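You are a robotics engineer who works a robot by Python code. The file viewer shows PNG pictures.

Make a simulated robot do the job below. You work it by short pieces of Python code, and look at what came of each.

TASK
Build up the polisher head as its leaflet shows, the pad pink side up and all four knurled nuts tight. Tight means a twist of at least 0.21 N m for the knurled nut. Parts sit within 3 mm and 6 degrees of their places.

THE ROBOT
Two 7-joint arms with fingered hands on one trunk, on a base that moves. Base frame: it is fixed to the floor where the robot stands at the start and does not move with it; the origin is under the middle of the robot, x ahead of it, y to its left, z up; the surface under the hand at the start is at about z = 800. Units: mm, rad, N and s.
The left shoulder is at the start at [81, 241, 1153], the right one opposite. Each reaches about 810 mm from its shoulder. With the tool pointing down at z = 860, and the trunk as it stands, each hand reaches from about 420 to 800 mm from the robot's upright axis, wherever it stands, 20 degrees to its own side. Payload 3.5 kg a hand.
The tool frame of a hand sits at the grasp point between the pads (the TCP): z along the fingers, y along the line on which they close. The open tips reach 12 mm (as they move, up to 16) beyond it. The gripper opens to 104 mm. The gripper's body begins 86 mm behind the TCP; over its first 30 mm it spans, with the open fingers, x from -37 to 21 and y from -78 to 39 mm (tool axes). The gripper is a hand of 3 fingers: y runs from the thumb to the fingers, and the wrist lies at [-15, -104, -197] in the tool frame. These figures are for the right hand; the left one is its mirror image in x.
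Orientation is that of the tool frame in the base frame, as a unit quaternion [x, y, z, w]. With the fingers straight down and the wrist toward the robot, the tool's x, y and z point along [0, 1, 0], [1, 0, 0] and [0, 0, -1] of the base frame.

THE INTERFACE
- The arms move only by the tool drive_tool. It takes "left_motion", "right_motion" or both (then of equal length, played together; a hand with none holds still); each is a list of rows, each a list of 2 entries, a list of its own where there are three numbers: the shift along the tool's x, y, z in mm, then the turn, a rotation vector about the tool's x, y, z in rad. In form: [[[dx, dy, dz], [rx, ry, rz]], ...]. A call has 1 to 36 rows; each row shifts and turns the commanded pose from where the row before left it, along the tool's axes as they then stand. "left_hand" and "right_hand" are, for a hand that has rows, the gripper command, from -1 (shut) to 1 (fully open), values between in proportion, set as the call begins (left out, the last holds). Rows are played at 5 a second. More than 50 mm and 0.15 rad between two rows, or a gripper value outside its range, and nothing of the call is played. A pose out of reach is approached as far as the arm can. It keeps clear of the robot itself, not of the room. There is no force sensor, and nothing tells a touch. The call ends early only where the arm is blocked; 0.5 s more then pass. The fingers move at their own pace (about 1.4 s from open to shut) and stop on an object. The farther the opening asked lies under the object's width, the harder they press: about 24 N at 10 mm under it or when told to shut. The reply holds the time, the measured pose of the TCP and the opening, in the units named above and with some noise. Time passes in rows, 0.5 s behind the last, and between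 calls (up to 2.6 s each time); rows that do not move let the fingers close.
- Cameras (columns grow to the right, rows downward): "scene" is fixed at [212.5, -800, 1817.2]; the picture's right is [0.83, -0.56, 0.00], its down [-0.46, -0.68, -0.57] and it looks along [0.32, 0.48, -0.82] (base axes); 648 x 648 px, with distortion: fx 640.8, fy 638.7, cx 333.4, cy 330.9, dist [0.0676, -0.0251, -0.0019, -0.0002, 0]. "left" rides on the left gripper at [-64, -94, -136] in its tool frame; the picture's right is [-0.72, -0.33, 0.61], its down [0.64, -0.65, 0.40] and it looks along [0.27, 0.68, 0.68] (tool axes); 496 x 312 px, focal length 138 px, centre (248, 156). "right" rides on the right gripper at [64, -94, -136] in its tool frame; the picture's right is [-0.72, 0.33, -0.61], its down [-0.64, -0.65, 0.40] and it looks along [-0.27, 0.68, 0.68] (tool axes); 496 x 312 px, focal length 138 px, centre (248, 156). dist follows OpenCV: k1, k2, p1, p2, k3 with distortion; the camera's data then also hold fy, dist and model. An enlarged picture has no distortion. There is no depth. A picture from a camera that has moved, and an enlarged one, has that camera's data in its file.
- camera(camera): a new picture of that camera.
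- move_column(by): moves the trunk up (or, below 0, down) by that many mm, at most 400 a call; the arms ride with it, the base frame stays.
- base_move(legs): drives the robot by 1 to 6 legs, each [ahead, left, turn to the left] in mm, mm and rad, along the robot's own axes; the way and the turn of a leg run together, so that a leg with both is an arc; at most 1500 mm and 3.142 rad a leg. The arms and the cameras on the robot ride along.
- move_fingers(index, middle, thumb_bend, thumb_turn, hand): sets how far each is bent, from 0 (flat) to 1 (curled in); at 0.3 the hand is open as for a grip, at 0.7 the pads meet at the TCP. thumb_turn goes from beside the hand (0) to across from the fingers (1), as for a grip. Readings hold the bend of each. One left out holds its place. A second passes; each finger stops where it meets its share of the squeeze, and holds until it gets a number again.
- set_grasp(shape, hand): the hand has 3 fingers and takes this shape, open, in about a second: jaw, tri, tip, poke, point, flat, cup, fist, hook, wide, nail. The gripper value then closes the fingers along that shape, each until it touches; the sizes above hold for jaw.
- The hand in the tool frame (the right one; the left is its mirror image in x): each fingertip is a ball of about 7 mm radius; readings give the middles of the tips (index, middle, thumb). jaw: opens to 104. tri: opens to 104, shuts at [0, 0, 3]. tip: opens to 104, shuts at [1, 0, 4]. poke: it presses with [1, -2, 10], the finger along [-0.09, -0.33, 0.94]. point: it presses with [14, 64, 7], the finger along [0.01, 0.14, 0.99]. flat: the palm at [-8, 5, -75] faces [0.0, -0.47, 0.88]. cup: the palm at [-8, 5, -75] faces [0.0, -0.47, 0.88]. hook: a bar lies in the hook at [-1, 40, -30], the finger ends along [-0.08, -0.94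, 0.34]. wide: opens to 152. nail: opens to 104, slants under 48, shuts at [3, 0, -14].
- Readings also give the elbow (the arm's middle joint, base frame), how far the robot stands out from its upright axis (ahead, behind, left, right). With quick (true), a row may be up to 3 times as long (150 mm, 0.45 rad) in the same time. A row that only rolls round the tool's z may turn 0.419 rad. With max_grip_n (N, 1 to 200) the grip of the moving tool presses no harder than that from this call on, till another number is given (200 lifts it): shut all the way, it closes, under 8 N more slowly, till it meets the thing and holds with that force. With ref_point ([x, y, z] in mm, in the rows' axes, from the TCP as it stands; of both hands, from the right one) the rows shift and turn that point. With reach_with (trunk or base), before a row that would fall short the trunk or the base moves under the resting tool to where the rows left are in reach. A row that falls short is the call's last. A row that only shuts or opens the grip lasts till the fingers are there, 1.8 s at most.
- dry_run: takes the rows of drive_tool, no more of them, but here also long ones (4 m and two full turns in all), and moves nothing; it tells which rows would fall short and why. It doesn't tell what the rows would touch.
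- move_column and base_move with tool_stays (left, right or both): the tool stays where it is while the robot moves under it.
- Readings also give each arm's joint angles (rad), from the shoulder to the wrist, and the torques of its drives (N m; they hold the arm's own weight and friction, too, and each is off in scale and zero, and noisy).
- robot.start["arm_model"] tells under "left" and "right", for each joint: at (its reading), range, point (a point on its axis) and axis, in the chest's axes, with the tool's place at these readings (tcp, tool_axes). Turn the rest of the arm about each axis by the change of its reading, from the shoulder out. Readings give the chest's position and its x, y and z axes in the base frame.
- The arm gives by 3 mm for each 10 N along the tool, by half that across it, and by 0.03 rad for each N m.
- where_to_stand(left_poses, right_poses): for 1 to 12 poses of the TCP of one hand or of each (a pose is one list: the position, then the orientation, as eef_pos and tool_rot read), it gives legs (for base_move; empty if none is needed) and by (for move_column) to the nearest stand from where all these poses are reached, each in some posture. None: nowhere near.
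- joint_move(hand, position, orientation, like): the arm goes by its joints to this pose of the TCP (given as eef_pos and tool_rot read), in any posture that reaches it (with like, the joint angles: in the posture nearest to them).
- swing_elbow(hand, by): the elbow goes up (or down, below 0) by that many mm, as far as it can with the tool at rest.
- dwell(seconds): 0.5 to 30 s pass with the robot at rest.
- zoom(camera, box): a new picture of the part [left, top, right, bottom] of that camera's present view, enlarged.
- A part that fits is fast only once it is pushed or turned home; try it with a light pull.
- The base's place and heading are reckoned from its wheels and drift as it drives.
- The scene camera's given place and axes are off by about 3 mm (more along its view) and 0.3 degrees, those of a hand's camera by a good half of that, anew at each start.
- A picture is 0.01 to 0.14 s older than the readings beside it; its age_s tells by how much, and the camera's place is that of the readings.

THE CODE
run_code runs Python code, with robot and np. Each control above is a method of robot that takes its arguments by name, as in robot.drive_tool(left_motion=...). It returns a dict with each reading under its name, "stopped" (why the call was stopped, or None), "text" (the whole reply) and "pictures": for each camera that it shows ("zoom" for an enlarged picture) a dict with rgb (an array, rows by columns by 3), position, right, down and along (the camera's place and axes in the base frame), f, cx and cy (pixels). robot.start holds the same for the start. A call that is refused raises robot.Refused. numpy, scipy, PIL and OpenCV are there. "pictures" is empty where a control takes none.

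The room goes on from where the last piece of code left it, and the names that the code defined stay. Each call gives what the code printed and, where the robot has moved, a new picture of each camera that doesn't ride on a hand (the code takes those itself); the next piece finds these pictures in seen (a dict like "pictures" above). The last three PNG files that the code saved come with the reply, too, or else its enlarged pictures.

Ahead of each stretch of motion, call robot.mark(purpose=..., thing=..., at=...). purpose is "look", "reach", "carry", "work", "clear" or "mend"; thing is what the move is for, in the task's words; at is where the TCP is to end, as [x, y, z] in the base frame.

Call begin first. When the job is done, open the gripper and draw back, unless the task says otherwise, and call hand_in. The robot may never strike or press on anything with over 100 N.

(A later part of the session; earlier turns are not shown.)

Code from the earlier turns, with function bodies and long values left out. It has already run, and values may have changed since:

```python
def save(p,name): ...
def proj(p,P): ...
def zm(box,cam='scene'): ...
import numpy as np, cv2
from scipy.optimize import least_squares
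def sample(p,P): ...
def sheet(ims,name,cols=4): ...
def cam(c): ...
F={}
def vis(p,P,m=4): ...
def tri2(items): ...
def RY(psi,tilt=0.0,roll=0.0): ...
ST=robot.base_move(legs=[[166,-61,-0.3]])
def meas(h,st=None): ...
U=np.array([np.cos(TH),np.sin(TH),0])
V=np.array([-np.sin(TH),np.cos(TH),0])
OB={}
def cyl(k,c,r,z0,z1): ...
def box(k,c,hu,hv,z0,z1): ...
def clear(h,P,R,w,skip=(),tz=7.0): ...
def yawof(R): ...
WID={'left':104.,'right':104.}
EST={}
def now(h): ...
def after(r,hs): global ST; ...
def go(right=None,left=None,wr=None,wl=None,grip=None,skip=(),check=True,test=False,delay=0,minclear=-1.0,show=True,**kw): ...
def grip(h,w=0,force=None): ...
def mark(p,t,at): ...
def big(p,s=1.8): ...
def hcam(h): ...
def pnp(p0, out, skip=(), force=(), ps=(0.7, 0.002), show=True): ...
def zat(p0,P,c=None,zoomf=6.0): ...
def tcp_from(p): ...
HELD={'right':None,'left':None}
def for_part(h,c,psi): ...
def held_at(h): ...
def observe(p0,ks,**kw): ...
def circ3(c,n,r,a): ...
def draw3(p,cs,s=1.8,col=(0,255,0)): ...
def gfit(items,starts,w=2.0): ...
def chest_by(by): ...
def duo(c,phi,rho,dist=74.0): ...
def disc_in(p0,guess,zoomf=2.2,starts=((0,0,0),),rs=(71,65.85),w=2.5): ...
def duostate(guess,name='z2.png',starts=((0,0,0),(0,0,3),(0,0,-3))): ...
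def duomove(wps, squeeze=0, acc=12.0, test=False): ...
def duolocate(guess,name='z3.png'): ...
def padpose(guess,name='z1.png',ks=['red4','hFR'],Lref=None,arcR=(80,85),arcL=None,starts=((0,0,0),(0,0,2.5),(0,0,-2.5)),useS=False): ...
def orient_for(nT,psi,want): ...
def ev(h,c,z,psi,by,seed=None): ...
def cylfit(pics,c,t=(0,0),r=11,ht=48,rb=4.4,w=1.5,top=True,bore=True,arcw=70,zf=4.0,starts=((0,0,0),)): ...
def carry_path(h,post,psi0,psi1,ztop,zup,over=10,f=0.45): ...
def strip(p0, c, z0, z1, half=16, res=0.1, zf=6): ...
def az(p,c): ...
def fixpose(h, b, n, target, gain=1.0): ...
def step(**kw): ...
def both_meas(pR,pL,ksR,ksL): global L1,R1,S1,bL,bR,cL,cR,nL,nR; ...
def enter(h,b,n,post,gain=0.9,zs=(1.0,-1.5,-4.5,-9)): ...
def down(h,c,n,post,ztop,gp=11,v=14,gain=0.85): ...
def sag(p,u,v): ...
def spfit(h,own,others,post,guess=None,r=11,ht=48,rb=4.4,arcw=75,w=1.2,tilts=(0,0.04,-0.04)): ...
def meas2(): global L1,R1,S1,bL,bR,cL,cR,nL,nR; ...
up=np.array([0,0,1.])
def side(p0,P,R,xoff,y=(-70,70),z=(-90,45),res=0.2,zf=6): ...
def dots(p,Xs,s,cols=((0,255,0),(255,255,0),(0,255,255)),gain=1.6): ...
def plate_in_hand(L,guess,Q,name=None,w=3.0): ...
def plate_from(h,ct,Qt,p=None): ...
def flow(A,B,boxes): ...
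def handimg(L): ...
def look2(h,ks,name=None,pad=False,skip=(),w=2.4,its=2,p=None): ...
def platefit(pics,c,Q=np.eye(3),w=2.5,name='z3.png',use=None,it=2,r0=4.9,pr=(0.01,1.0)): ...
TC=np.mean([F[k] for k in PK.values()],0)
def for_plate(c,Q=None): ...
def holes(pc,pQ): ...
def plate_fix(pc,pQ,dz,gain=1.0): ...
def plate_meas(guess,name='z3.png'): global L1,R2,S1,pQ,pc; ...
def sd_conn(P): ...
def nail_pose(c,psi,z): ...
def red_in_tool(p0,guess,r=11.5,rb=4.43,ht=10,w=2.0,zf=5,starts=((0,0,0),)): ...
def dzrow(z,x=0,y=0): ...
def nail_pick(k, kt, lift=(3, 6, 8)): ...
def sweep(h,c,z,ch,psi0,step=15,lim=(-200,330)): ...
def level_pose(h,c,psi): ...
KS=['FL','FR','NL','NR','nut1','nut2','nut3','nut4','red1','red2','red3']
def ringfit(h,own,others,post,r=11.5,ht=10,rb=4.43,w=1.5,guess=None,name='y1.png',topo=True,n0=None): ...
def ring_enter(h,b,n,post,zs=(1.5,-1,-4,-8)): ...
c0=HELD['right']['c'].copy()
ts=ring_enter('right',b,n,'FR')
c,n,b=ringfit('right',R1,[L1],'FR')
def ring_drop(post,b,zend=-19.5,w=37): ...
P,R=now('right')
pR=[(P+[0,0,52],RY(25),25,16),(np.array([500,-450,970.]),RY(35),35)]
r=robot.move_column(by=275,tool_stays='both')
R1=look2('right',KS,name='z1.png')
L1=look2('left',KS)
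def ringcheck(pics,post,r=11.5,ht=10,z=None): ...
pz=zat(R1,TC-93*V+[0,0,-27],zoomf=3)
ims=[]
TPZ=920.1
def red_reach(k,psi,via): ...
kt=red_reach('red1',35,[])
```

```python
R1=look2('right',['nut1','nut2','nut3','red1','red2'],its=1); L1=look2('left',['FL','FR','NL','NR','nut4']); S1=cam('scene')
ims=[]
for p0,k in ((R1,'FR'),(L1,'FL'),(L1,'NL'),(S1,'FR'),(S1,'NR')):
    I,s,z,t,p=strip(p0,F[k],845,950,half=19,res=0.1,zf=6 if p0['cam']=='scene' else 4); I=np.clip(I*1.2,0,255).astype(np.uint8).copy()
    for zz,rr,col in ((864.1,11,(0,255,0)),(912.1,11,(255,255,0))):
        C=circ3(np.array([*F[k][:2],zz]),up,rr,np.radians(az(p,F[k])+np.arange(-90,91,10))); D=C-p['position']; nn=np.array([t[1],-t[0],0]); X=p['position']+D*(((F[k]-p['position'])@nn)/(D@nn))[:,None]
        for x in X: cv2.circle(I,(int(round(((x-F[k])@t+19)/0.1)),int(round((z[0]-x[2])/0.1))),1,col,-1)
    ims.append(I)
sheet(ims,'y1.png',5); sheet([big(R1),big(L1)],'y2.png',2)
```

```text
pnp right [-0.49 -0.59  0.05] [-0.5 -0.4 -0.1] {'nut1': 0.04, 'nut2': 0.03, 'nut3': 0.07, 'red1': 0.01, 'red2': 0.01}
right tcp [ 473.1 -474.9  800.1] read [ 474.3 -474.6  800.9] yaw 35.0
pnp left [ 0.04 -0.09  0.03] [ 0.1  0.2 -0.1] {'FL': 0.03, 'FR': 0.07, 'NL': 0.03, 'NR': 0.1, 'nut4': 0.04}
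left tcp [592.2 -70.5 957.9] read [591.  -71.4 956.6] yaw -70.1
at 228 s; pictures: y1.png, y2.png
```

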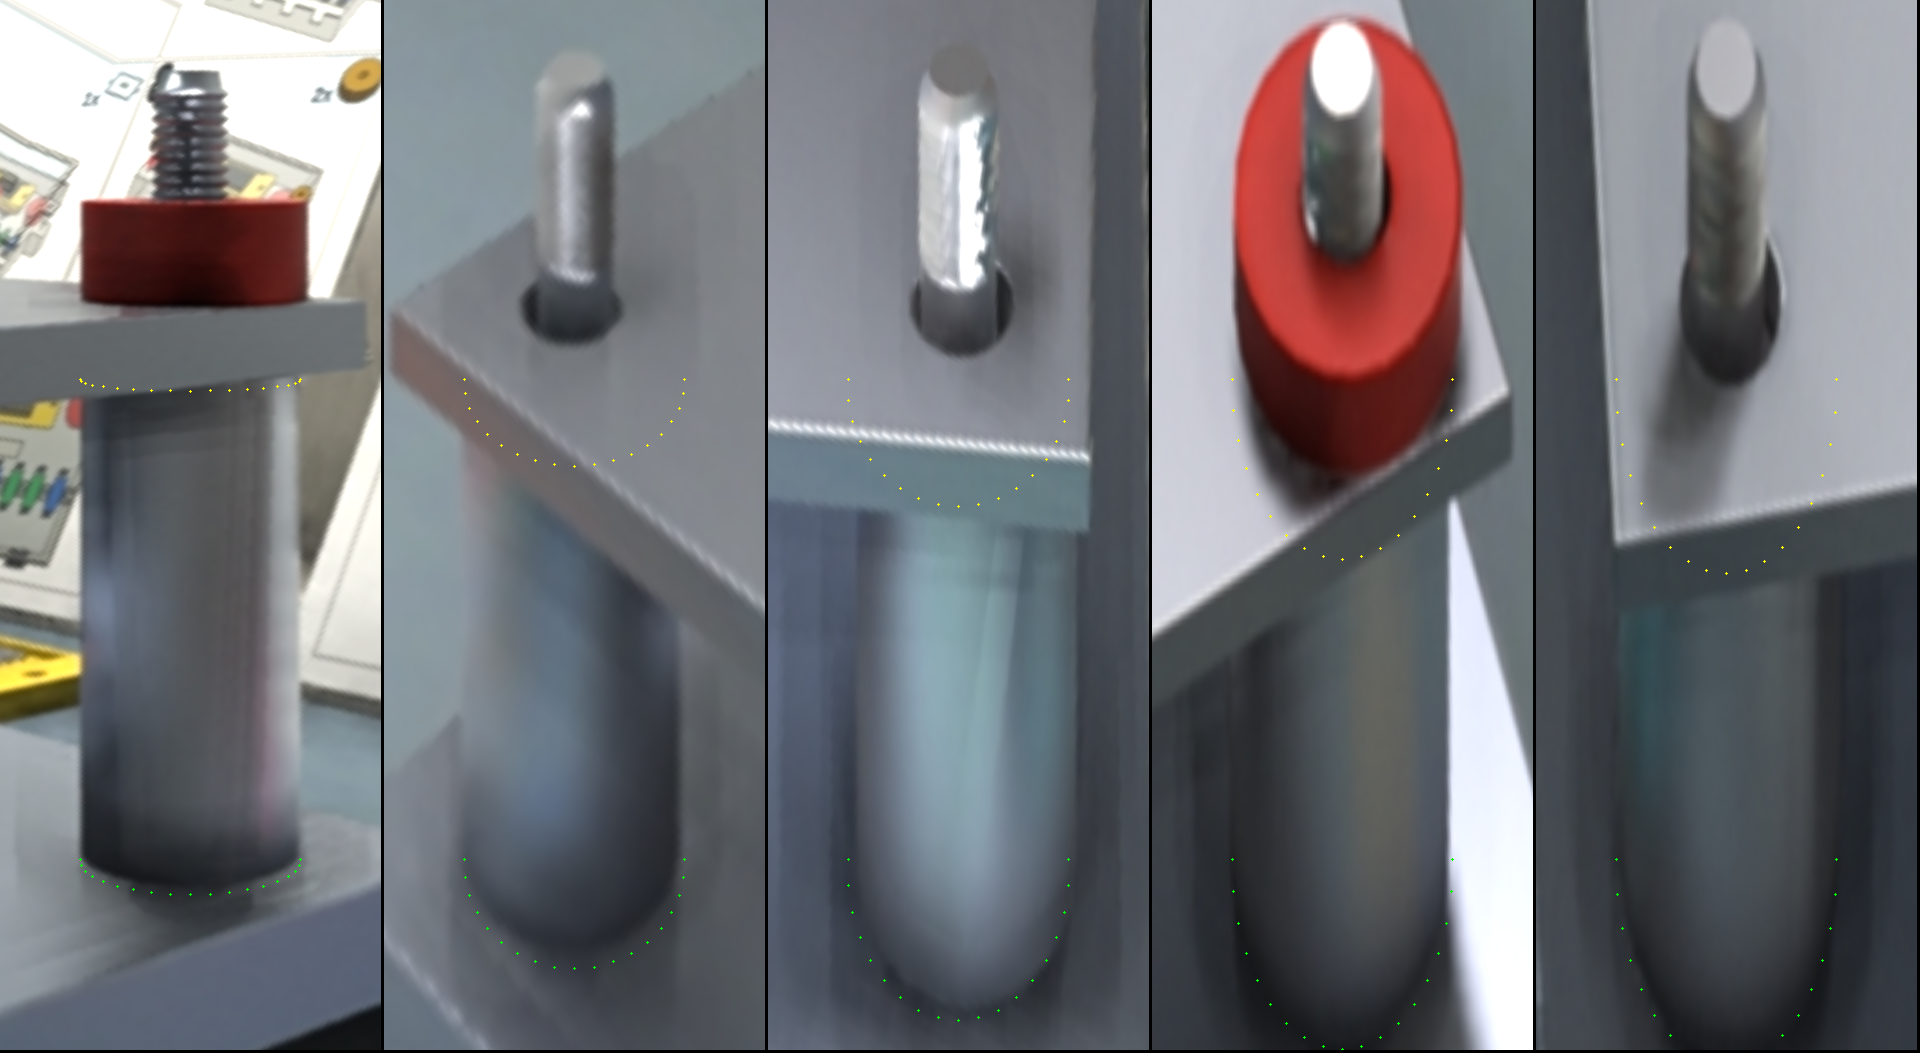

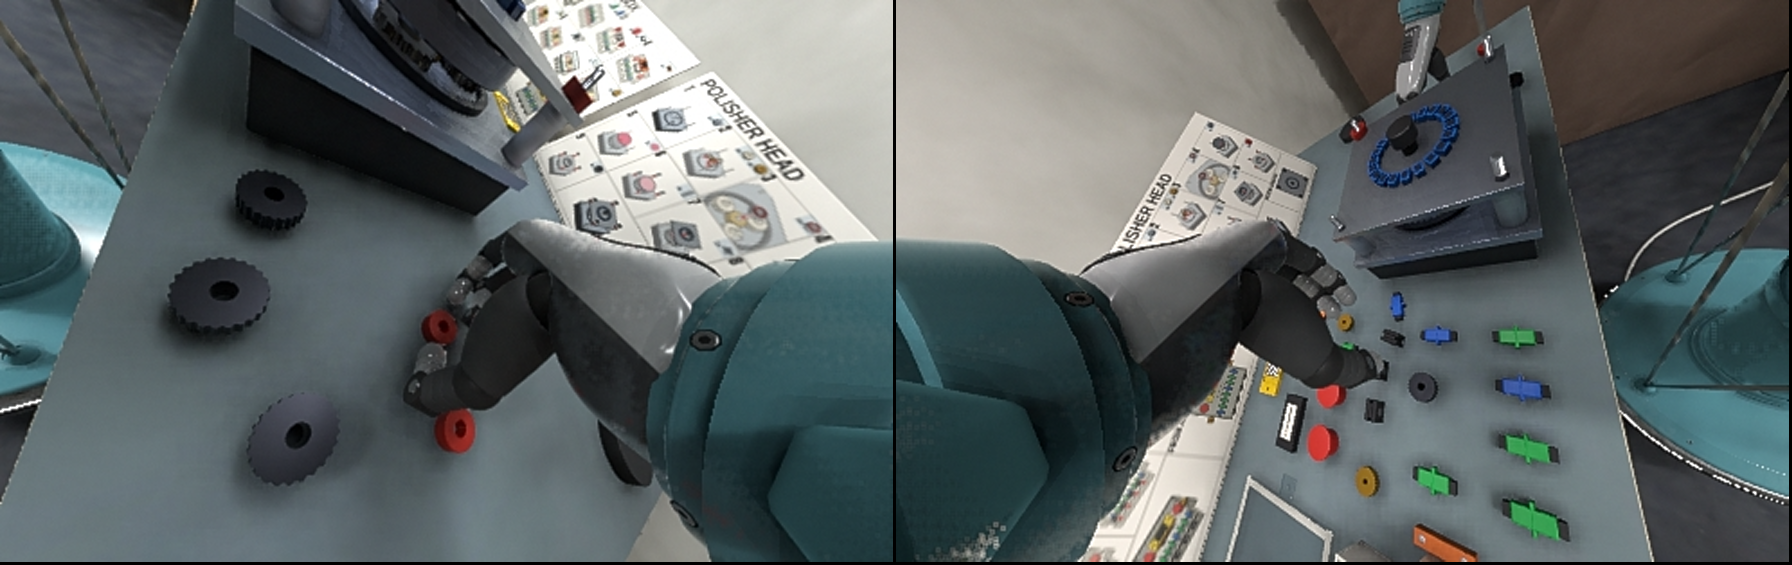

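```python
TPZ=919.9
def ring_carry(post,psi0,psi1,via):
    c0=held_at('right'); c1=F[post]+[0,0,10+4]
    pR=[for_part('right',c0+[0,0,1],psi0)+(20,0)][:0]+[for_part('right',v,p)+(s,bl) for v,p,s,bl in via]+[level_pose('right',c1+[0,0,14],psi1)+(30,10),level_pose('right',c1,psi1)+(6,)]
    mark('carry','red spacer',pR[-1][0]-[0,0,20]); WID['right']=23
    go(right=pR,skip=[post,'s'+post,'tp']); print(ST['right_elbow'],ST['right_joint angles'],ST['right_fingertips'])
def ring_meas(post,scene=False,name='y1.png',left=True):
    global L1,R1,S1
    ks=[k for k in KS if k!=post and (k in OB)]
    L1=look2('left',[k for k in ks if k in('FL','FR','NL','NR','nut4')],name='z2.png'); R1=look2('right',ks,name='z1.png'); S1=cam('scene')
    return ringfit('right',R1,([L1] if left else [])+([S1] if scene else []),post,name=name)
mark('reach','red spacer',[*F['red1'][:2],793])
c,n=nail_pick('red1',kt)
HELD['right']['c']+=np.array([0.6,-1.0,-1.4])
if abs(HELD['right']['c'][2]+16.5)<2.5 and n[2]>0.99:
    c0=held_at('right')
    ring_carry('FL',35,35,[(c0+[8,10,165],35,42,55),(np.array([575,-285,992.]),35,42,30)])
    c,n,b=ring_meas('FL',scene=False)
```

```text
down [ 475.  -476.3  794.6]
[[2.9, 15.0, -13.2], [-8.9, -3.5, -50.0], [2.6, -19.0, -14.8]] 19.2
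up [ 474.8 -477.6  812.3] [[3.3, 15.1, -12.7], [-8.8, -3.1, -55.6], [3.3, -18.2, -15.2]] 16.5
red [ 475.39 -476.75  824.25] n [ 0.01  -0.007  1.   ] e 0.06 in tool [  0.34   1.54 -12.93]
right rows 15 clear 24.5 FR @7
right at [ 619.6 -214.1  943. ] err [1.7 2.  0.2] [ 0.21 -0.09 -0.03] w 17.6 stopped None
[312.4, -441.4, 1092.8] [0.806, 0.251, -0.97, 1.583, 0.707, -1.166, 0.061] [[3.2, 14.6, -14.1], [-9.1, -3.3, -54.8], [1.8, -18.4, -15.5]]
pnp left [ 0.06 -0.01  0.13] [0.3 0.1 0.3] {'FR': 0.08, 'NL': 0.02, 'NR': 0.07, 'nut4': 0.03}
left tcp [592.3 -70.6 958.1] read [591.1 -71.4 956.7] yaw -70.1
pnp right [-0.01 -0.02 -0.01] [-0.1 -0.  -0. ] {'nut4': 0.0}
right tcp [ 620.6 -214.2  942.6] read [ 619.6 -214.1  943. ] yaw 35.0
right top [ 619.33 -213.79  958.56] n [0.029 0.001 1.   ] e 0.07 bottom-post [1.31 1.09 5.49] in tool [  0.96  -0.84 -16.01]
at 234 s; pictures: scene, z2.png, z1.png, y1.png
```

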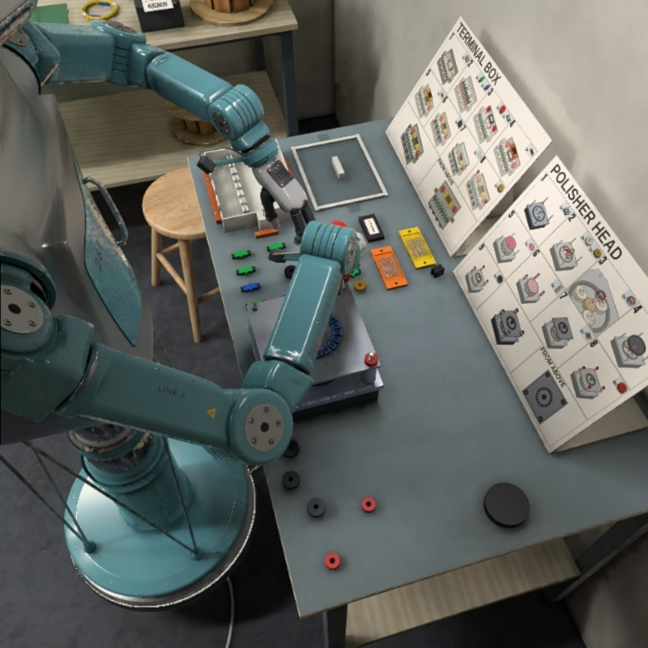

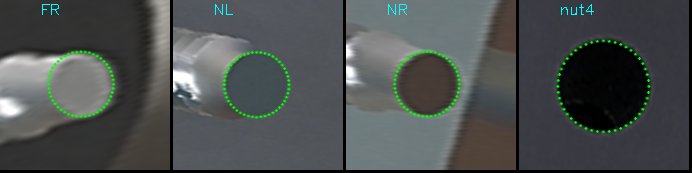

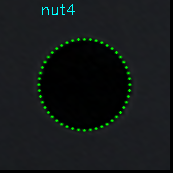

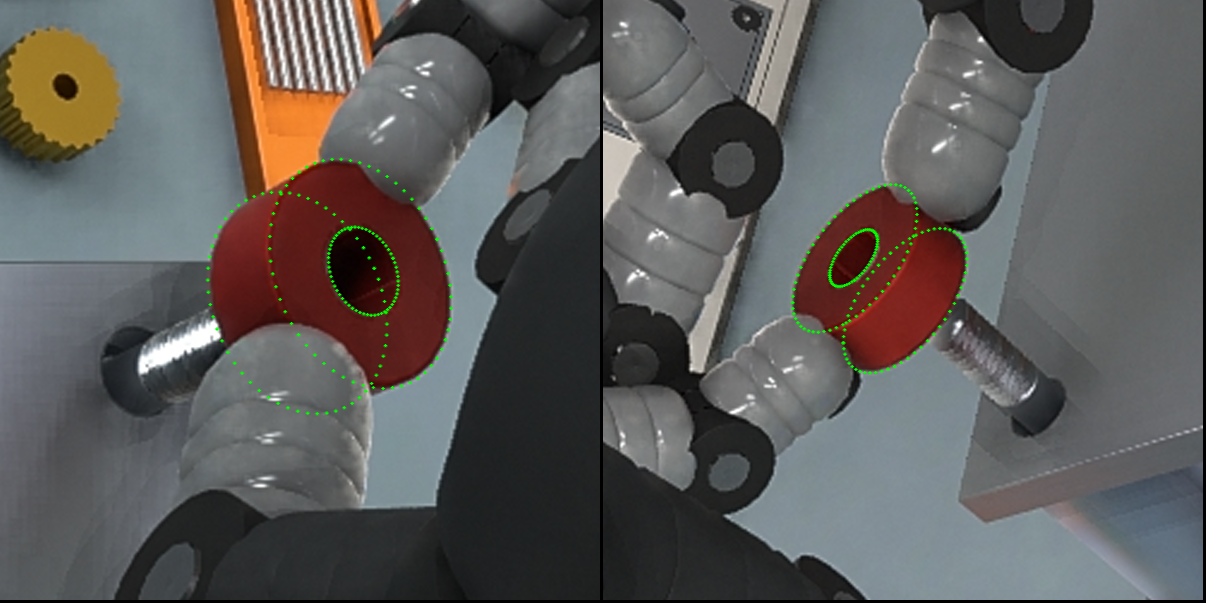

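```python
def post_off(p0,post,z0=921,z1=936,r=3.72):
    # sideways offset of the post's outline from where it is mapped, as this camera sees it
    I,s,z,t,p=strip(p0,F[post],z0,z1,half=8,zf=6 if p0['cam']=='scene' else 5)
    G=np.sqrt(np.linalg.norm(I[:,3:]-I[:,:-3],axis=2)).mean(0); sm=(s[3:]+s[:-3])/2
    o=np.arange(-2.5,2.5,0.02); sc=np.interp(o-r,sm,G)+np.interp(o+r,sm,G); return o[sc.argmax()],t
def strips(pics,post,b,n,r,z0=912,z1=962,name='y2.png',half=19):
    ims=[]
    for q0 in pics:
        I,s,z,t,q=strip(q0,F[post],z0,z1,half=half,zf=6 if q0['cam']=='scene' else 5); I=np.clip(I*1.3,0,255).astype(np.uint8).copy()
        for x in (-3.7,3.7): I[::12,int(round((x+half)/0.1))]=(0,255,255)
        C=circ3(b,n,r,np.radians(az(q,b)+np.arange(-90,91,10))); D=C-q['position']; nn=np.array([t[1],-t[0],0]); X=q['position']+D*(((F[post]-q['position'])@nn)/(D@nn))[:,None]
        for x in X: cv2.circle(I,(int(round(((x-F[post])@t+half)/0.1)),int(round((z[0]-x[2])/0.1))),1,(0,255,0),-1)
        ims.append(I); print(q0['cam'],'t',t.round(2),'ring side offset %.2f'%((b-F[post])@t),'post seen at %.2f'%post_off(q0,post,920,930)[0])
    sheet(ims,name,4)
strips([R1,L1],'FL',b,n,11.5)
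```

```text
right t [ 0.01 -1.    0.  ] ring side offset -1.07 post seen at 2.48
left t [-0.87 -0.48  0.  ] ring side offset -1.67 post seen at 0.02
at 234 s; pictures: y2.png
```

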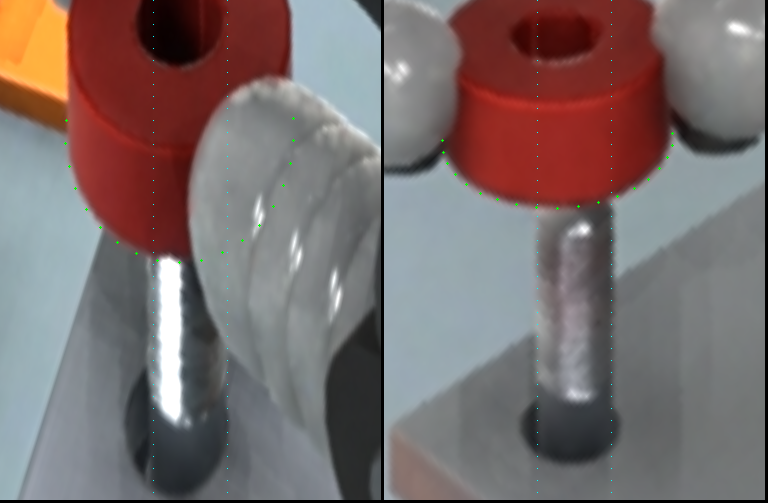

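```python
b=F['FL']+[1.5,0.65,5.5]; c0=HELD['right']['c'].copy()
ts=ring_enter('right',b,n,'FL',zs=(2.5,0.5,-1.5,-4,-8)); mark('carry','red spacer',ts[-1][0]-[0,0,9]); step(right=ts)
c,n,b=ring_meas('FL'); print('slip',(HELD['right']['c']-c0).round(2))
```

```text
right at [ 619.4 -217.4  928.9] err [-0.1 -2.7 -0.2] None
pnp left [ 0.05 -0.02  0.06] [ 0.1  0.2 -0.1] {'FR': 0.06, 'NL': 0.02, 'NR': 0.07, 'nut4': 0.02}
left tcp [592.3 -70.2 958. ] read [591.1 -71.1 956.7] yaw -70.1
pnp right [0.06 0.04 0.05] [0.1 0.1 0.1] {'nut4': 0.01}
right tcp [ 619.1 -215.7  928.1] read [ 619.4 -217.4  928.9] yaw 34.9
right top [ 616.85 -215.19  945.05] n [ 0.033 -0.062  0.998] e 0.14 bottom-post [-1.22  0.32 -8.  ] in tool [  1.28  -1.05 -17.05]
slip [ 0.32 -0.21 -1.04]
at 235 s; pictures: scene, z2.png, z1.png, y1.png
```

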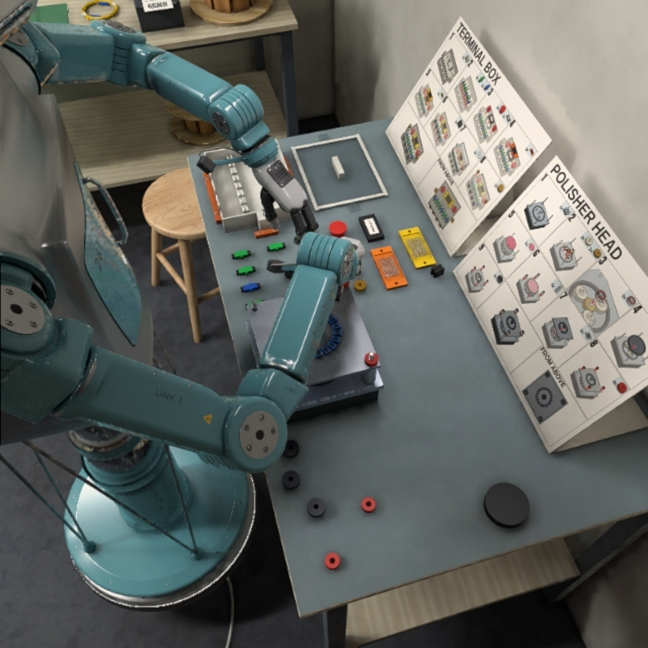

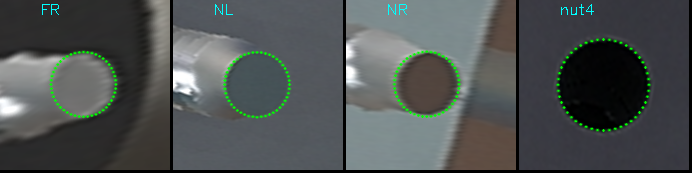

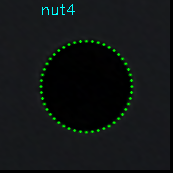

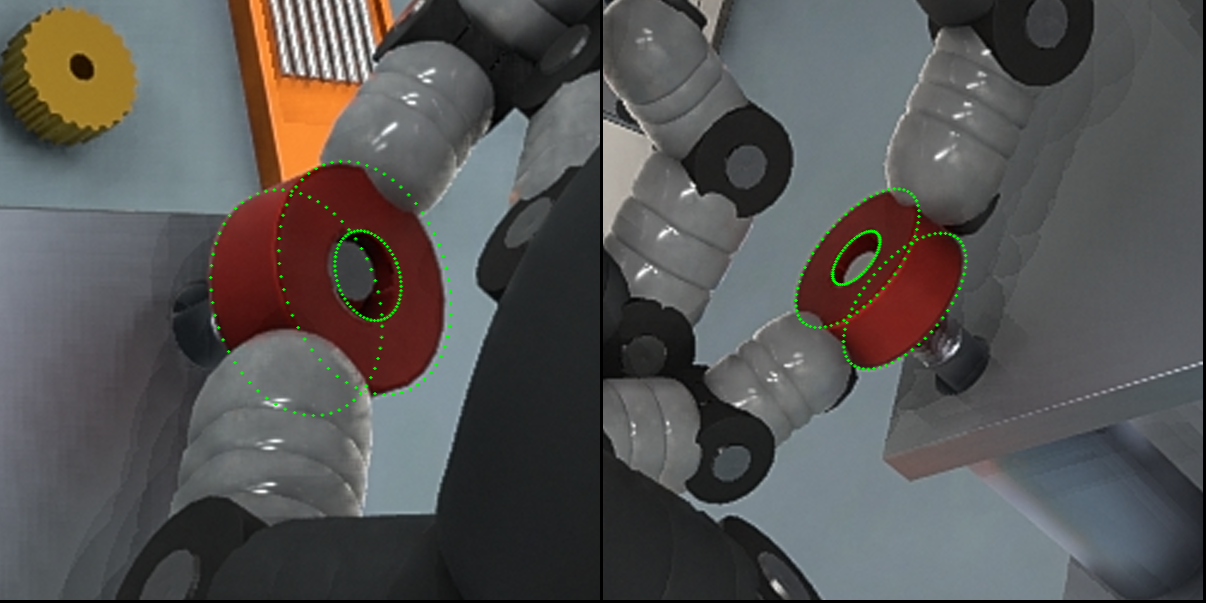

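```python
ring_drop('FL',b,zend=-17)
P,R=now('right')
via=[(P+[0,0,56],RY(35),25,18),(np.array([470,-500,975.]),RY(45),46,70)]
g=nail_pose(F['red2'],45,798.5)
go(right=via+[(g[0]+[0,0,60],g[1],40,25)],skip=['FL','sFL','tp','rFL','red2'],test=True)
kt=red_reach('red2',45,via)
L1=look2('left',['FL','FR','NL','NR','nut4']); S1=cam('scene'); sheet(ringcheck([L1,S1],'FL'),'y1.png',4)
```

```text
right at [ 620.1 -216.8  920. ] err [ 0.3 -0.9  0.9] None
right w 36.7 [[2.5, 25.5, -13.0], [-9.1, -4.0, -49.2], [2.2, -25.7, -15.1]] [620.4, -218.6, 920.6] None
right rows 14 clear 16.6 platen @0
every row is in reach
right fingertips at the last pose, as now bent (base frame): [[470.0, -511.0, 872.0], [456.0, -540.0, 907.0], [433.0, -547.0, 874.0]]
[(np.float64(54.03694876213837), 'red3'), (np.float64(69.86604855054632), 'red3'), (np.float64(114.45622761954303), 'nut3')]
right at [ 453.2 -531.1  801.7] err [-2.4  1.8  3.2] [-0.12  0.3  -0.65] w 36.7 stopped None
pnp right [-0.03 -0.02 -0.02] [ 0. -0.  0.] {'nut1': 0.01, 'nut2': 0.01, 'nut3': 0.01, 'red2': 0.02, 'red3': 0.02}
right tcp [ 453.3 -531.6  800.6] read [ 453.2 -531.1  801.7] yaw 44.4
in tool [-1.06  0.1  -8.45] [139.9, -563.4, 1112.2]
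red [ 454.91 -532.19  808.24] n [-0.015 -0.003  1.   ] e 0.04 in tool [-1.48  0.72 -7.6 ]
pnp left [ 0.08 -0.05  0.04] [ 0.2  0.4 -0.1] {'FL': 0.03, 'FR': 0.07, 'NL': 0.05, 'NR': 0.09, 'nut4': 0.04}
left tcp [592.2 -70.6 958.1] read [591.  -71.4 956.7] yaw -70.1
FL off [-0.07 -0.64] top z 930.19 [-0.001  0.004  1.   ] e 0.06
at 241 s; pictures: scene, z3.png, y1.png
```

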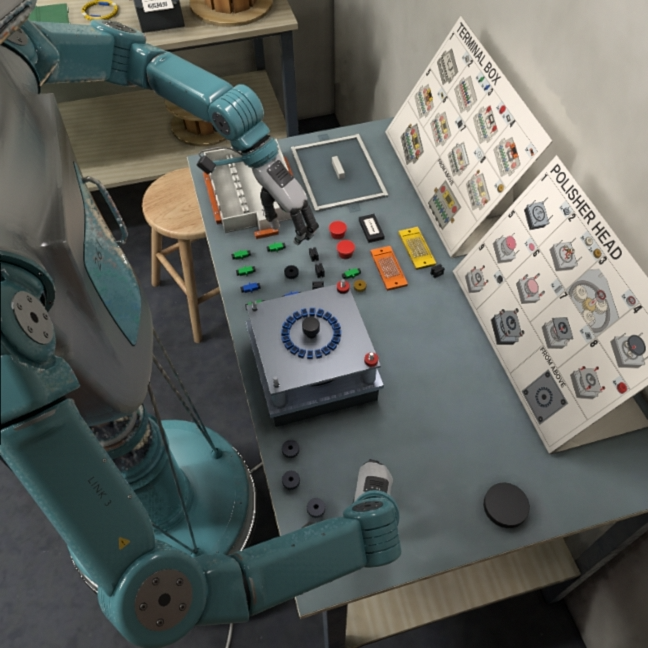

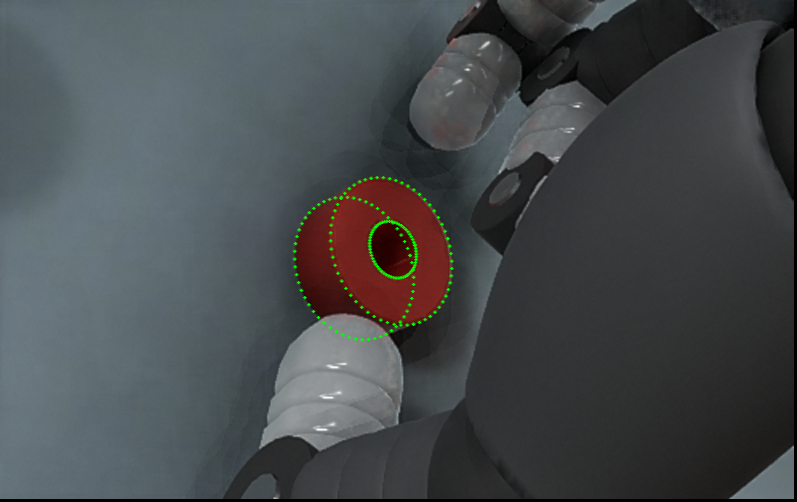

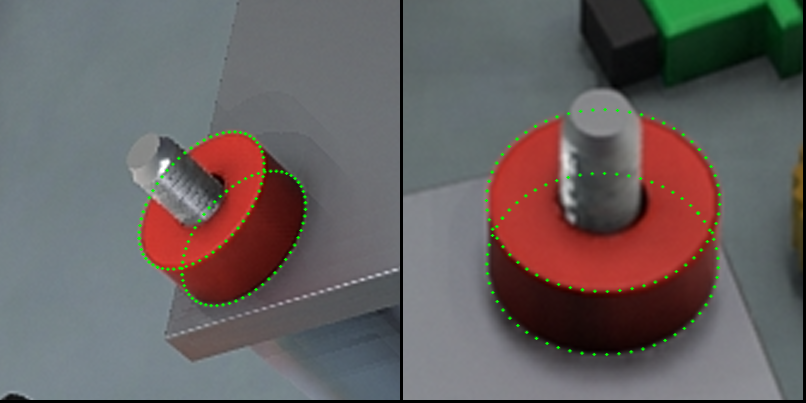

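```python
mark('reach','red spacer',[*F['red2'][:2],793])
c,n=nail_pick('red2',kt+[0,0,0.6])
HELD['right']['c']+=np.array([0.6,-1.4,-2.0])
if abs(HELD['right']['c'][2]+16.5)<3 and n[2]>0.99:
    c0=held_at('right')
    ring_carry('NL',45,80,[(c0+[0,20,165],55,44,70),(np.array([455,-260,994.]),78,44,30)])
    c,n,b=ring_meas('NL',scene=False); strips([R1,L1,S1],'NL',b,n,11.5,name='z1.png')
```

```text
down [ 454.3 -531.   792.9]
[[2.9, 16.0, -13.6], [-9.0, -2.5, -52.9], [2.9, -18.3, -14.7]] 18.0
up [ 454.7 -532.   808.6] [[3.1, 16.0, -13.0], [-9.9, -2.1, -57.2], [2.7, -16.6, -15.2]] 17.5
red [ 458.52 -531.74  821.43] n [0.053 0.023 0.998] e 0.06 in tool [ -1.18   2.63 -13.54]
right rows 16 clear 31.2 tpc @12
right at [ 463.3 -168.5  941.3] err [-1.3 -0.6 -0.2] [ 0.03 -0.19  0.58] w 17.8 stopped None
[261.5, -478.3, 1074.8] [0.665, 0.428, -1.045, 1.951, 1.101, -1.232, -0.562] [[2.6, 15.5, -13.0], [-9.9, -2.1, -57.2], [2.5, -18.4, -14.7]]
pnp left [ 0.05 -0.1   0.01] [-0.  -0.  -0.3] {'FL': 0.05, 'FR': 0.03, 'nut4': 0.03}
left tcp [592.1 -70.6 958.1] read [591.  -71.5 956.8] yaw -70.1
pnp right [ 0.04 -0.05  0.05] [-0.1  0.1 -0. ] {'FL': 0.01}
right tcp [ 462.4 -168.5  939.9] read [ 463.3 -168.5  941.3] yaw 80.4
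right top [ 462.13 -168.98  956.09] n [0.027 0.    1.   ] e 0.11 bottom-post [-3.1  -1.52  3.  ] in tool [ -0.15   0.27 -16.19]
right t [ 0.73 -0.69  0.  ] ring side offset -1.21 post seen at 0.68
left t [-0.98  0.21  0.  ] ring side offset 2.72 post seen at 1.26
scene t [ 0.93 -0.37  0.  ] ring side offset -2.31 post seen at 1.34
at 248 s; pictures: scene, z2.png, y1.png, z1.png
```

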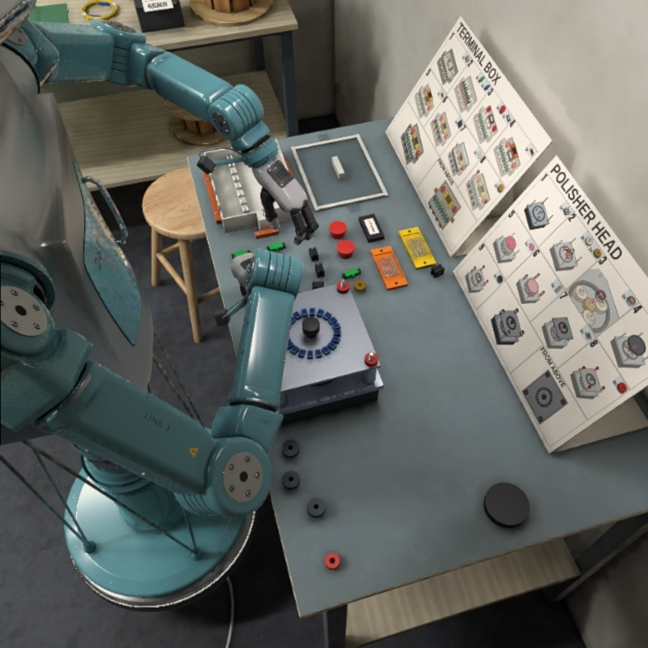

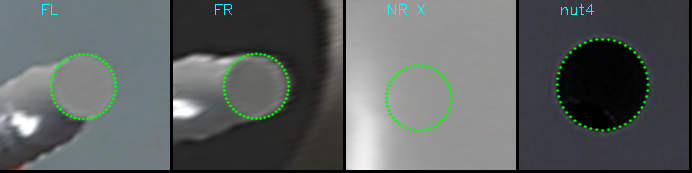

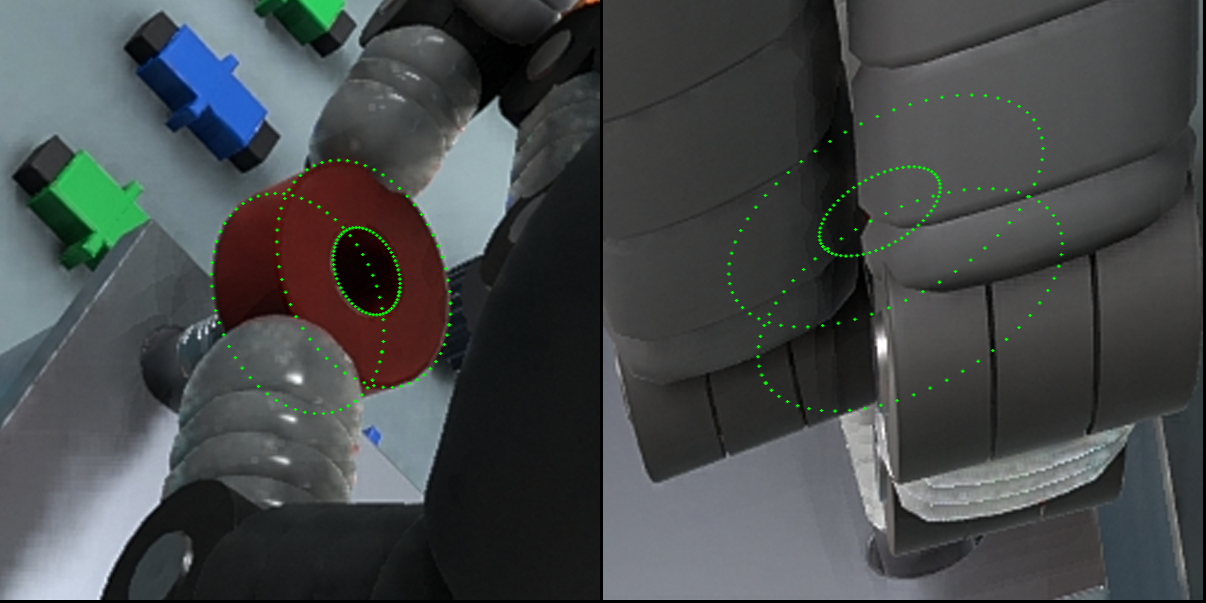

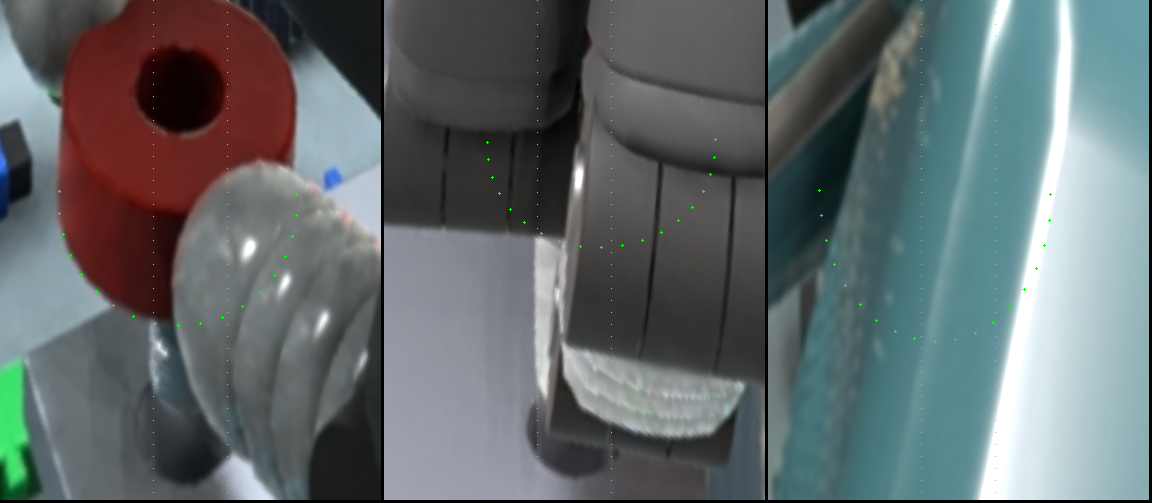

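```python
sheet([big(R1,2.0),big(L1,2.0)],'y1.png',2); save(zm([225,205,425,325]),'y2.png')
```

```text
at 248 s; pictures: y1.png, y2.png
```

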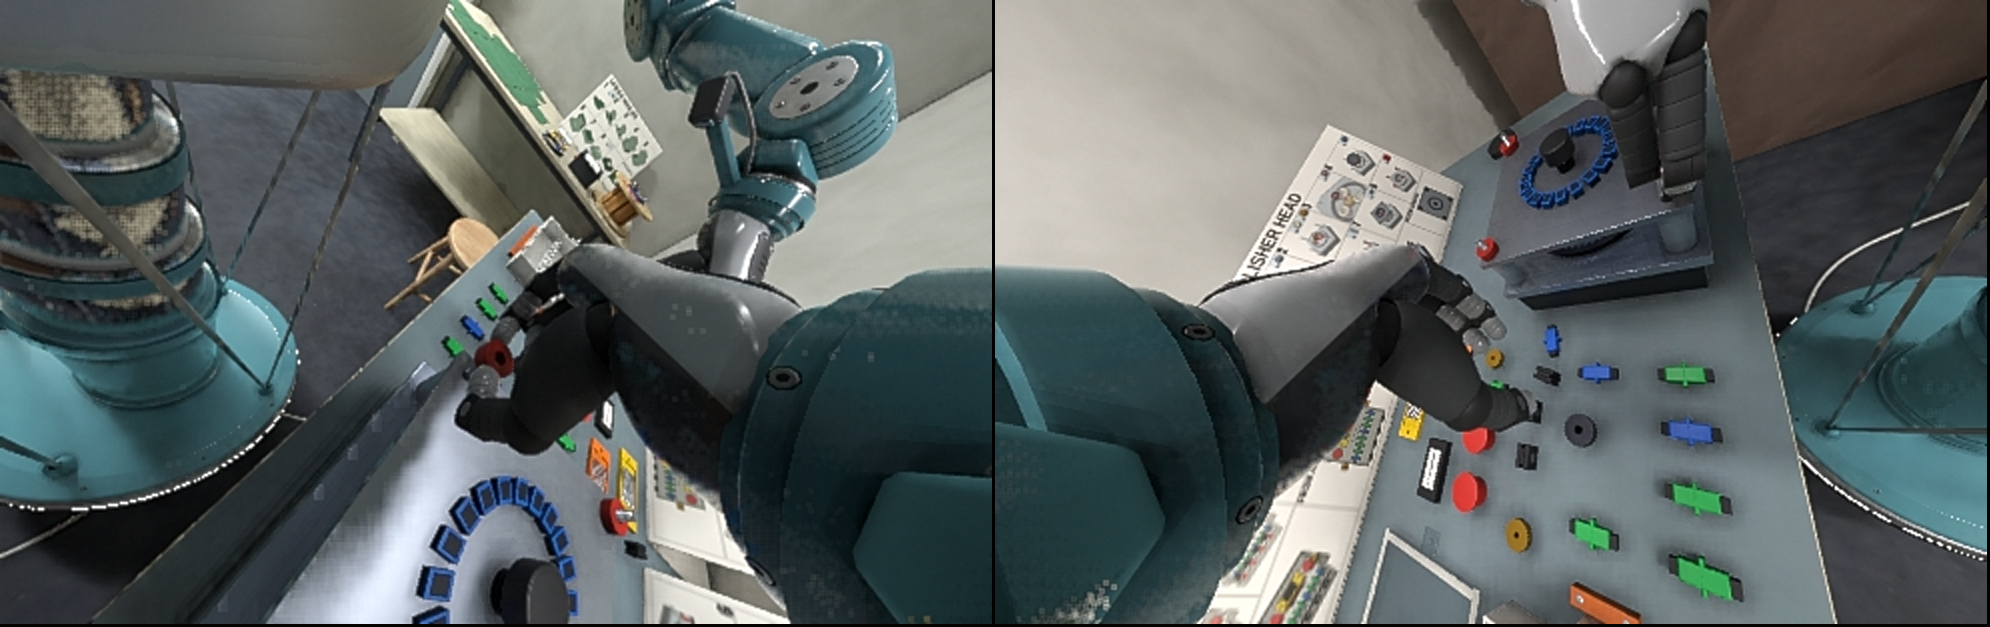

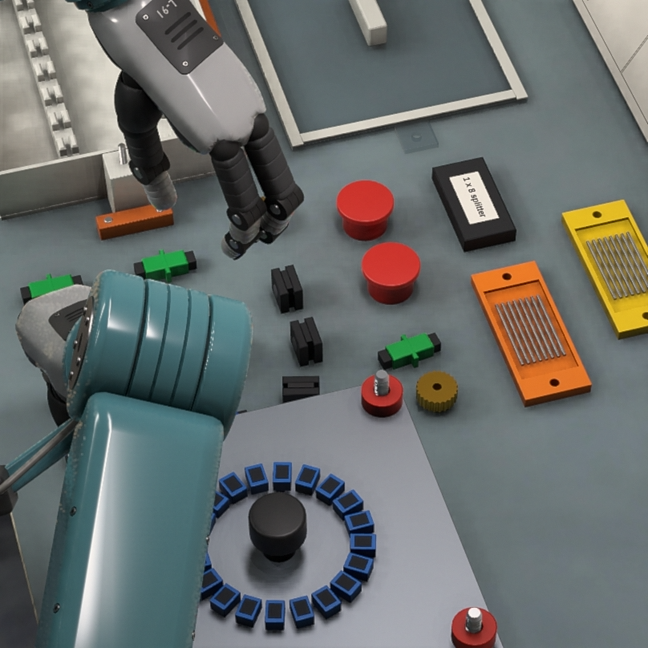

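```python
from scipy import ndimage as ndi
def conn_find(p,X,half=9,res=0.1):
    g=np.arange(-half,half+1e-6,res); Q=X+np.stack(np.meshgrid(g,g,indexing='ij')+[np.zeros((len(g),len(g)))] if isinstance(np.meshgrid(g,g,indexing='ij'),list) else list(np.meshgrid(g,g,indexing='ij'))+[np.zeros((len(g),len(g)))],-1)
    if not vis(p,X+[6,6,0]) or not vis(p,X-[6,6,0]): return None
    I=sample(p,Q.reshape(-1,3)).reshape(len(g),len(g),3); bl=ndi.gaussian_filter(I[...,2]-I[...,0],1.5); m=len(g)//2
    lo=np.median(bl[m-8:m+8,m-8:m+8]); hi=np.percentile(bl,90)
    if hi-lo<15: return None
    lab,_=ndi.label(bl<lo+0.42*(hi-lo)); k=lab[m,m]
    if k==0: return None
    M=lab==k; A=M.sum()*res*res
    if M[0].any() or M[-1].any() or M[:,0].any() or M[:,-1].any(): return None
    return Q[M].mean(0),A
def ring_pts(p0,z,zf):
    p=zat(p0,np.array([*TC[:2],z]),zoomf=zf); out=[]
    for a in np.radians(np.arange(0,360,3)):
        r=conn_find(p,np.array([TC[0]+45.5*np.cos(a),TC[1]+45.5*np.sin(a),z]))
        if r and 35<r[1]<80 and all(np.linalg.norm(r[0]-o[0])>3 for o in out): out.append(r)
    return p,out
ps_,os_=ring_pts(S1,930,6); pl_,ol_=ring_pts(L1,930,4); print(len(os_),len(ol_),np.round([o[1] for o in os_]),np.round([o[1] for o in ol_]))
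T3=[]
for a,_ in os_:
    for b_,_ in ol_:
        if np.linalg.norm(a-b_)<5: T3.append(tri2([(ps_,a),(pl_,b_)]) )
T3=np.array([t if np.ndim(t[0])==0 else t[0] for t in T3]); print(T3.round(2))
```

```text
15 9 [56. 58. 59. 55. 66. 69. 67. 65. 62. 60. 58. 57. 57. 56. 56.] [51. 49. 47. 56. 47. 58. 51. 50. 54.]
[[ 561.76 -266.19  928.34]
 [ 559.4  -252.63  928.3 ]
 [ 552.94 -240.47  928.26]
 [ 543.01 -230.94  928.28]
 [ 530.65 -224.88  928.22]
 [ 517.02 -222.98  928.24]]
at 248 s; pictures: 2162_zoom.png, 2163_zoom.png
```

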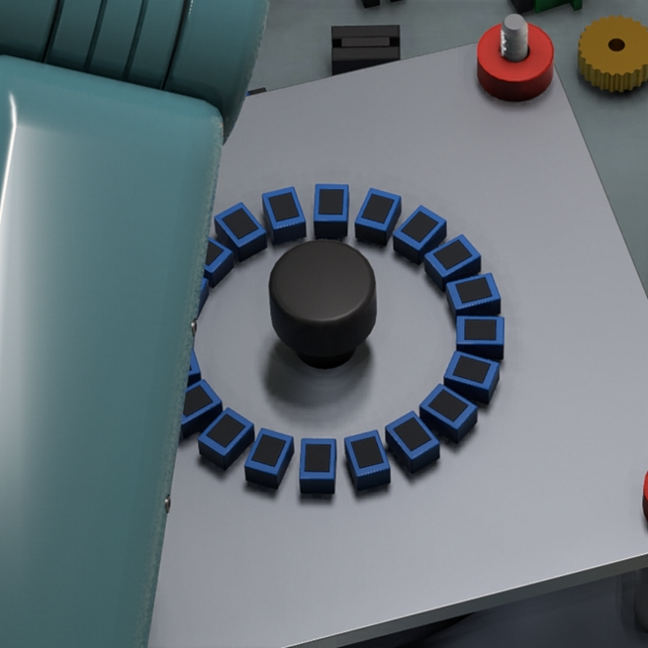

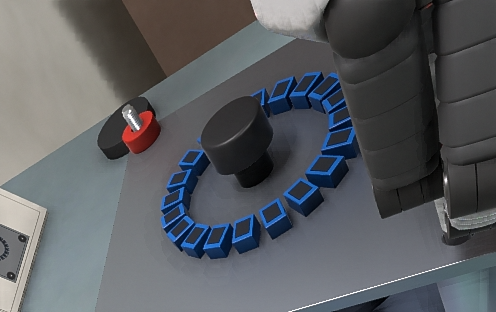

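```python
CZ=928.27
def conn_map(S):
    global CC,CR,CPH
    p,o=ring_pts(S,CZ,6); X=np.array([a for a,_ in o]); 
    def f(x):
        a=np.arctan2(X[:,1]-x[1],X[:,0]-x[0]); k=np.round((a-x[3])/np.radians(18)); aa=x[3]+k*np.radians(18)
        return np.r_[X[:,0]-x[0]-x[2]*np.cos(aa),X[:,1]-x[1]-x[2]*np.sin(aa)]
    s=least_squares(f,[TC[0],TC[1],44.5,np.radians(1.5)],loss='cauchy',f_scale=.15); CC=np.array([*s.x[:2],CZ]); CR=s.x[2]; CPH=s.x[3]
    print('ring',(CC-TC)[:2].round(2),'R %.2f phase %.2f rms %.2f n %d'%(CR,np.degrees(CPH),np.sqrt((s.fun**2).mean()),len(X)))
    for k in range(20): a=CPH+np.radians(18*k); F['c%d'%k]=CC+CR*np.array([np.cos(a),np.sin(a),0])
conn_map(S1)
def conn_obs(p0,zf=2.6):
    if p0['position'][2]<CZ+60: return []
    d=np.linalg.norm(p0['position']-CC); zf=float(np.clip(d/70,1.6,5))
    try: p=zat(p0,CC,zoomf=zf)
    except Exception: return []
    o=[]
    for k in range(20):
        X=F['c%d'%k]
        if (p0['position'][2]-CZ)/np.linalg.norm(p0['position']-X)<0.42: continue
        try: r=conn_find(p,X)
        except Exception: r=None
        if r and 44<r[1]<72 and np.linalg.norm(r[0]-X)<3: o.append(['c%d'%k,p,r[0],True])
    return o
def look3(h,ks=None,name=None,its=2,p=None,skip=(),w=2.4):
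    p=p or hcam(h); ks=[k for k in (KS if ks is None else ks) if k in OB and k not in skip]
    for it in range(its):
        o,i=observe(p,ks,w=w if it==0 else 1.1); o=list(o)+conn_obs(p)
        pnp(p,o,(),show=it==its-1)
    EST[h]=tcp_from(p); print(h,'tcp',EST[h][0].round(1),'read',meas(h)[0],'yaw %.1f'%yawof(EST[h][1]))
    if name: sheet(i,name,11)
    return p
R1=look3('right',skip=['NL'],its=3,name='z2.png')
HELD['right']['c']=np.array([-0.15,0.27,-16.2])
c,n,b=ringfit('right',R1,[],'NL',name='y1.png'); strips([R1],'NL',b,n,11.5,name='z1.png')
```

```text
ring [0.22 0.56] R 43.97 phase 1.05 rms 0.01 n 15
pnp right [-0.   -0.01 -0.01] [-0. -0.  0.] {'FL': 0.0}
right tcp [ 462.4 -168.5  939.9] read [ 463.3 -168.5  941.3] yaw 80.4
right top [ 462.64 -168.44  955.32] n [ 0.032 -0.02   0.999] e 0.06 bottom-post [-2.64 -0.78  2.24] in tool [ -0.54   0.86 -15.37]
right t [ 0.73 -0.69  0.  ] ring side offset -1.38 post seen at 0.76
at 248 s; pictures: z2.png, y1.png, z1.png
```

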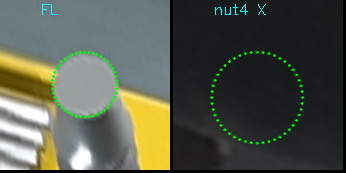

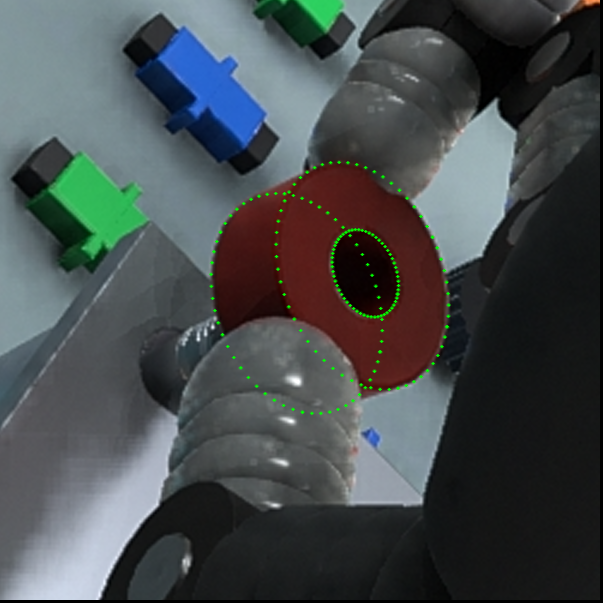

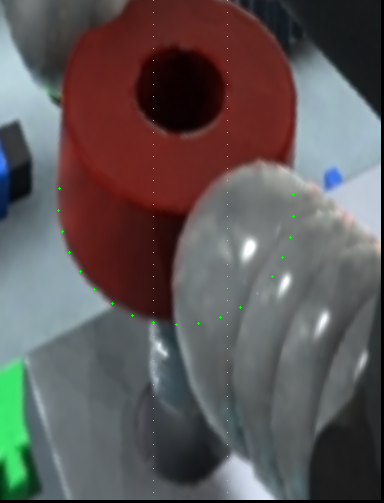

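```python
p=zat(R1,CC,zoomf=2.2); print(p['f'],p['cx'],p['cy'])
for k in range(20):
    X=F['c%d'%k]; r=conn_find(p,X); print(k,proj(p,X)[0].round(0),vis(p,X),None if r is None else ((r[0]-X).round(1),round(r[1])),end='; ')
sheet([big(p)],'y1.png',1)
```

```text
303.8 226.1 -30.4
0 [309. 289.] True None; 1 [306. 253.] True (array([-0.3, -0.1,  0. ]), 44); 2 [298. 221.] True (array([-0.2, -0. ,  0. ]), 45); 3 [287. 196.] True (array([-0.2, -0.1,  0. ]), 45); 4 [273. 178.] True (array([-0.2, -0. ,  0. ]), 45); 5 [256. 167.] True (array([-0.2, -0. ,  0. ]), 45); 6 [237. 165.] True (array([-0.3,  0. ,  0. ]), 46); 7 [217. 174.] True (array([-0.3,  0. , -0. ]), 47); 8 [197. 194.] True (array([-0.2,  0.1, -0. ]), 50); 9 [179. 226.] True (array([-0.3,  0.2, -0. ]), 52); 10 [166. 270.] True (array([-0.3,  0.2, -0. ]), 54); 11 [160. 322.] False None; 12 [165. 376.] False None; 13 [180. 421.] False None; 14 [205. 449.] False None; 15 [233. 455.] False None; 16 [260. 440.] False None; 17 [283. 409.] False None; 18 [298. 371.] False None; 19 [307. 329.] False None;
at 248 s; pictures: y1.png
```

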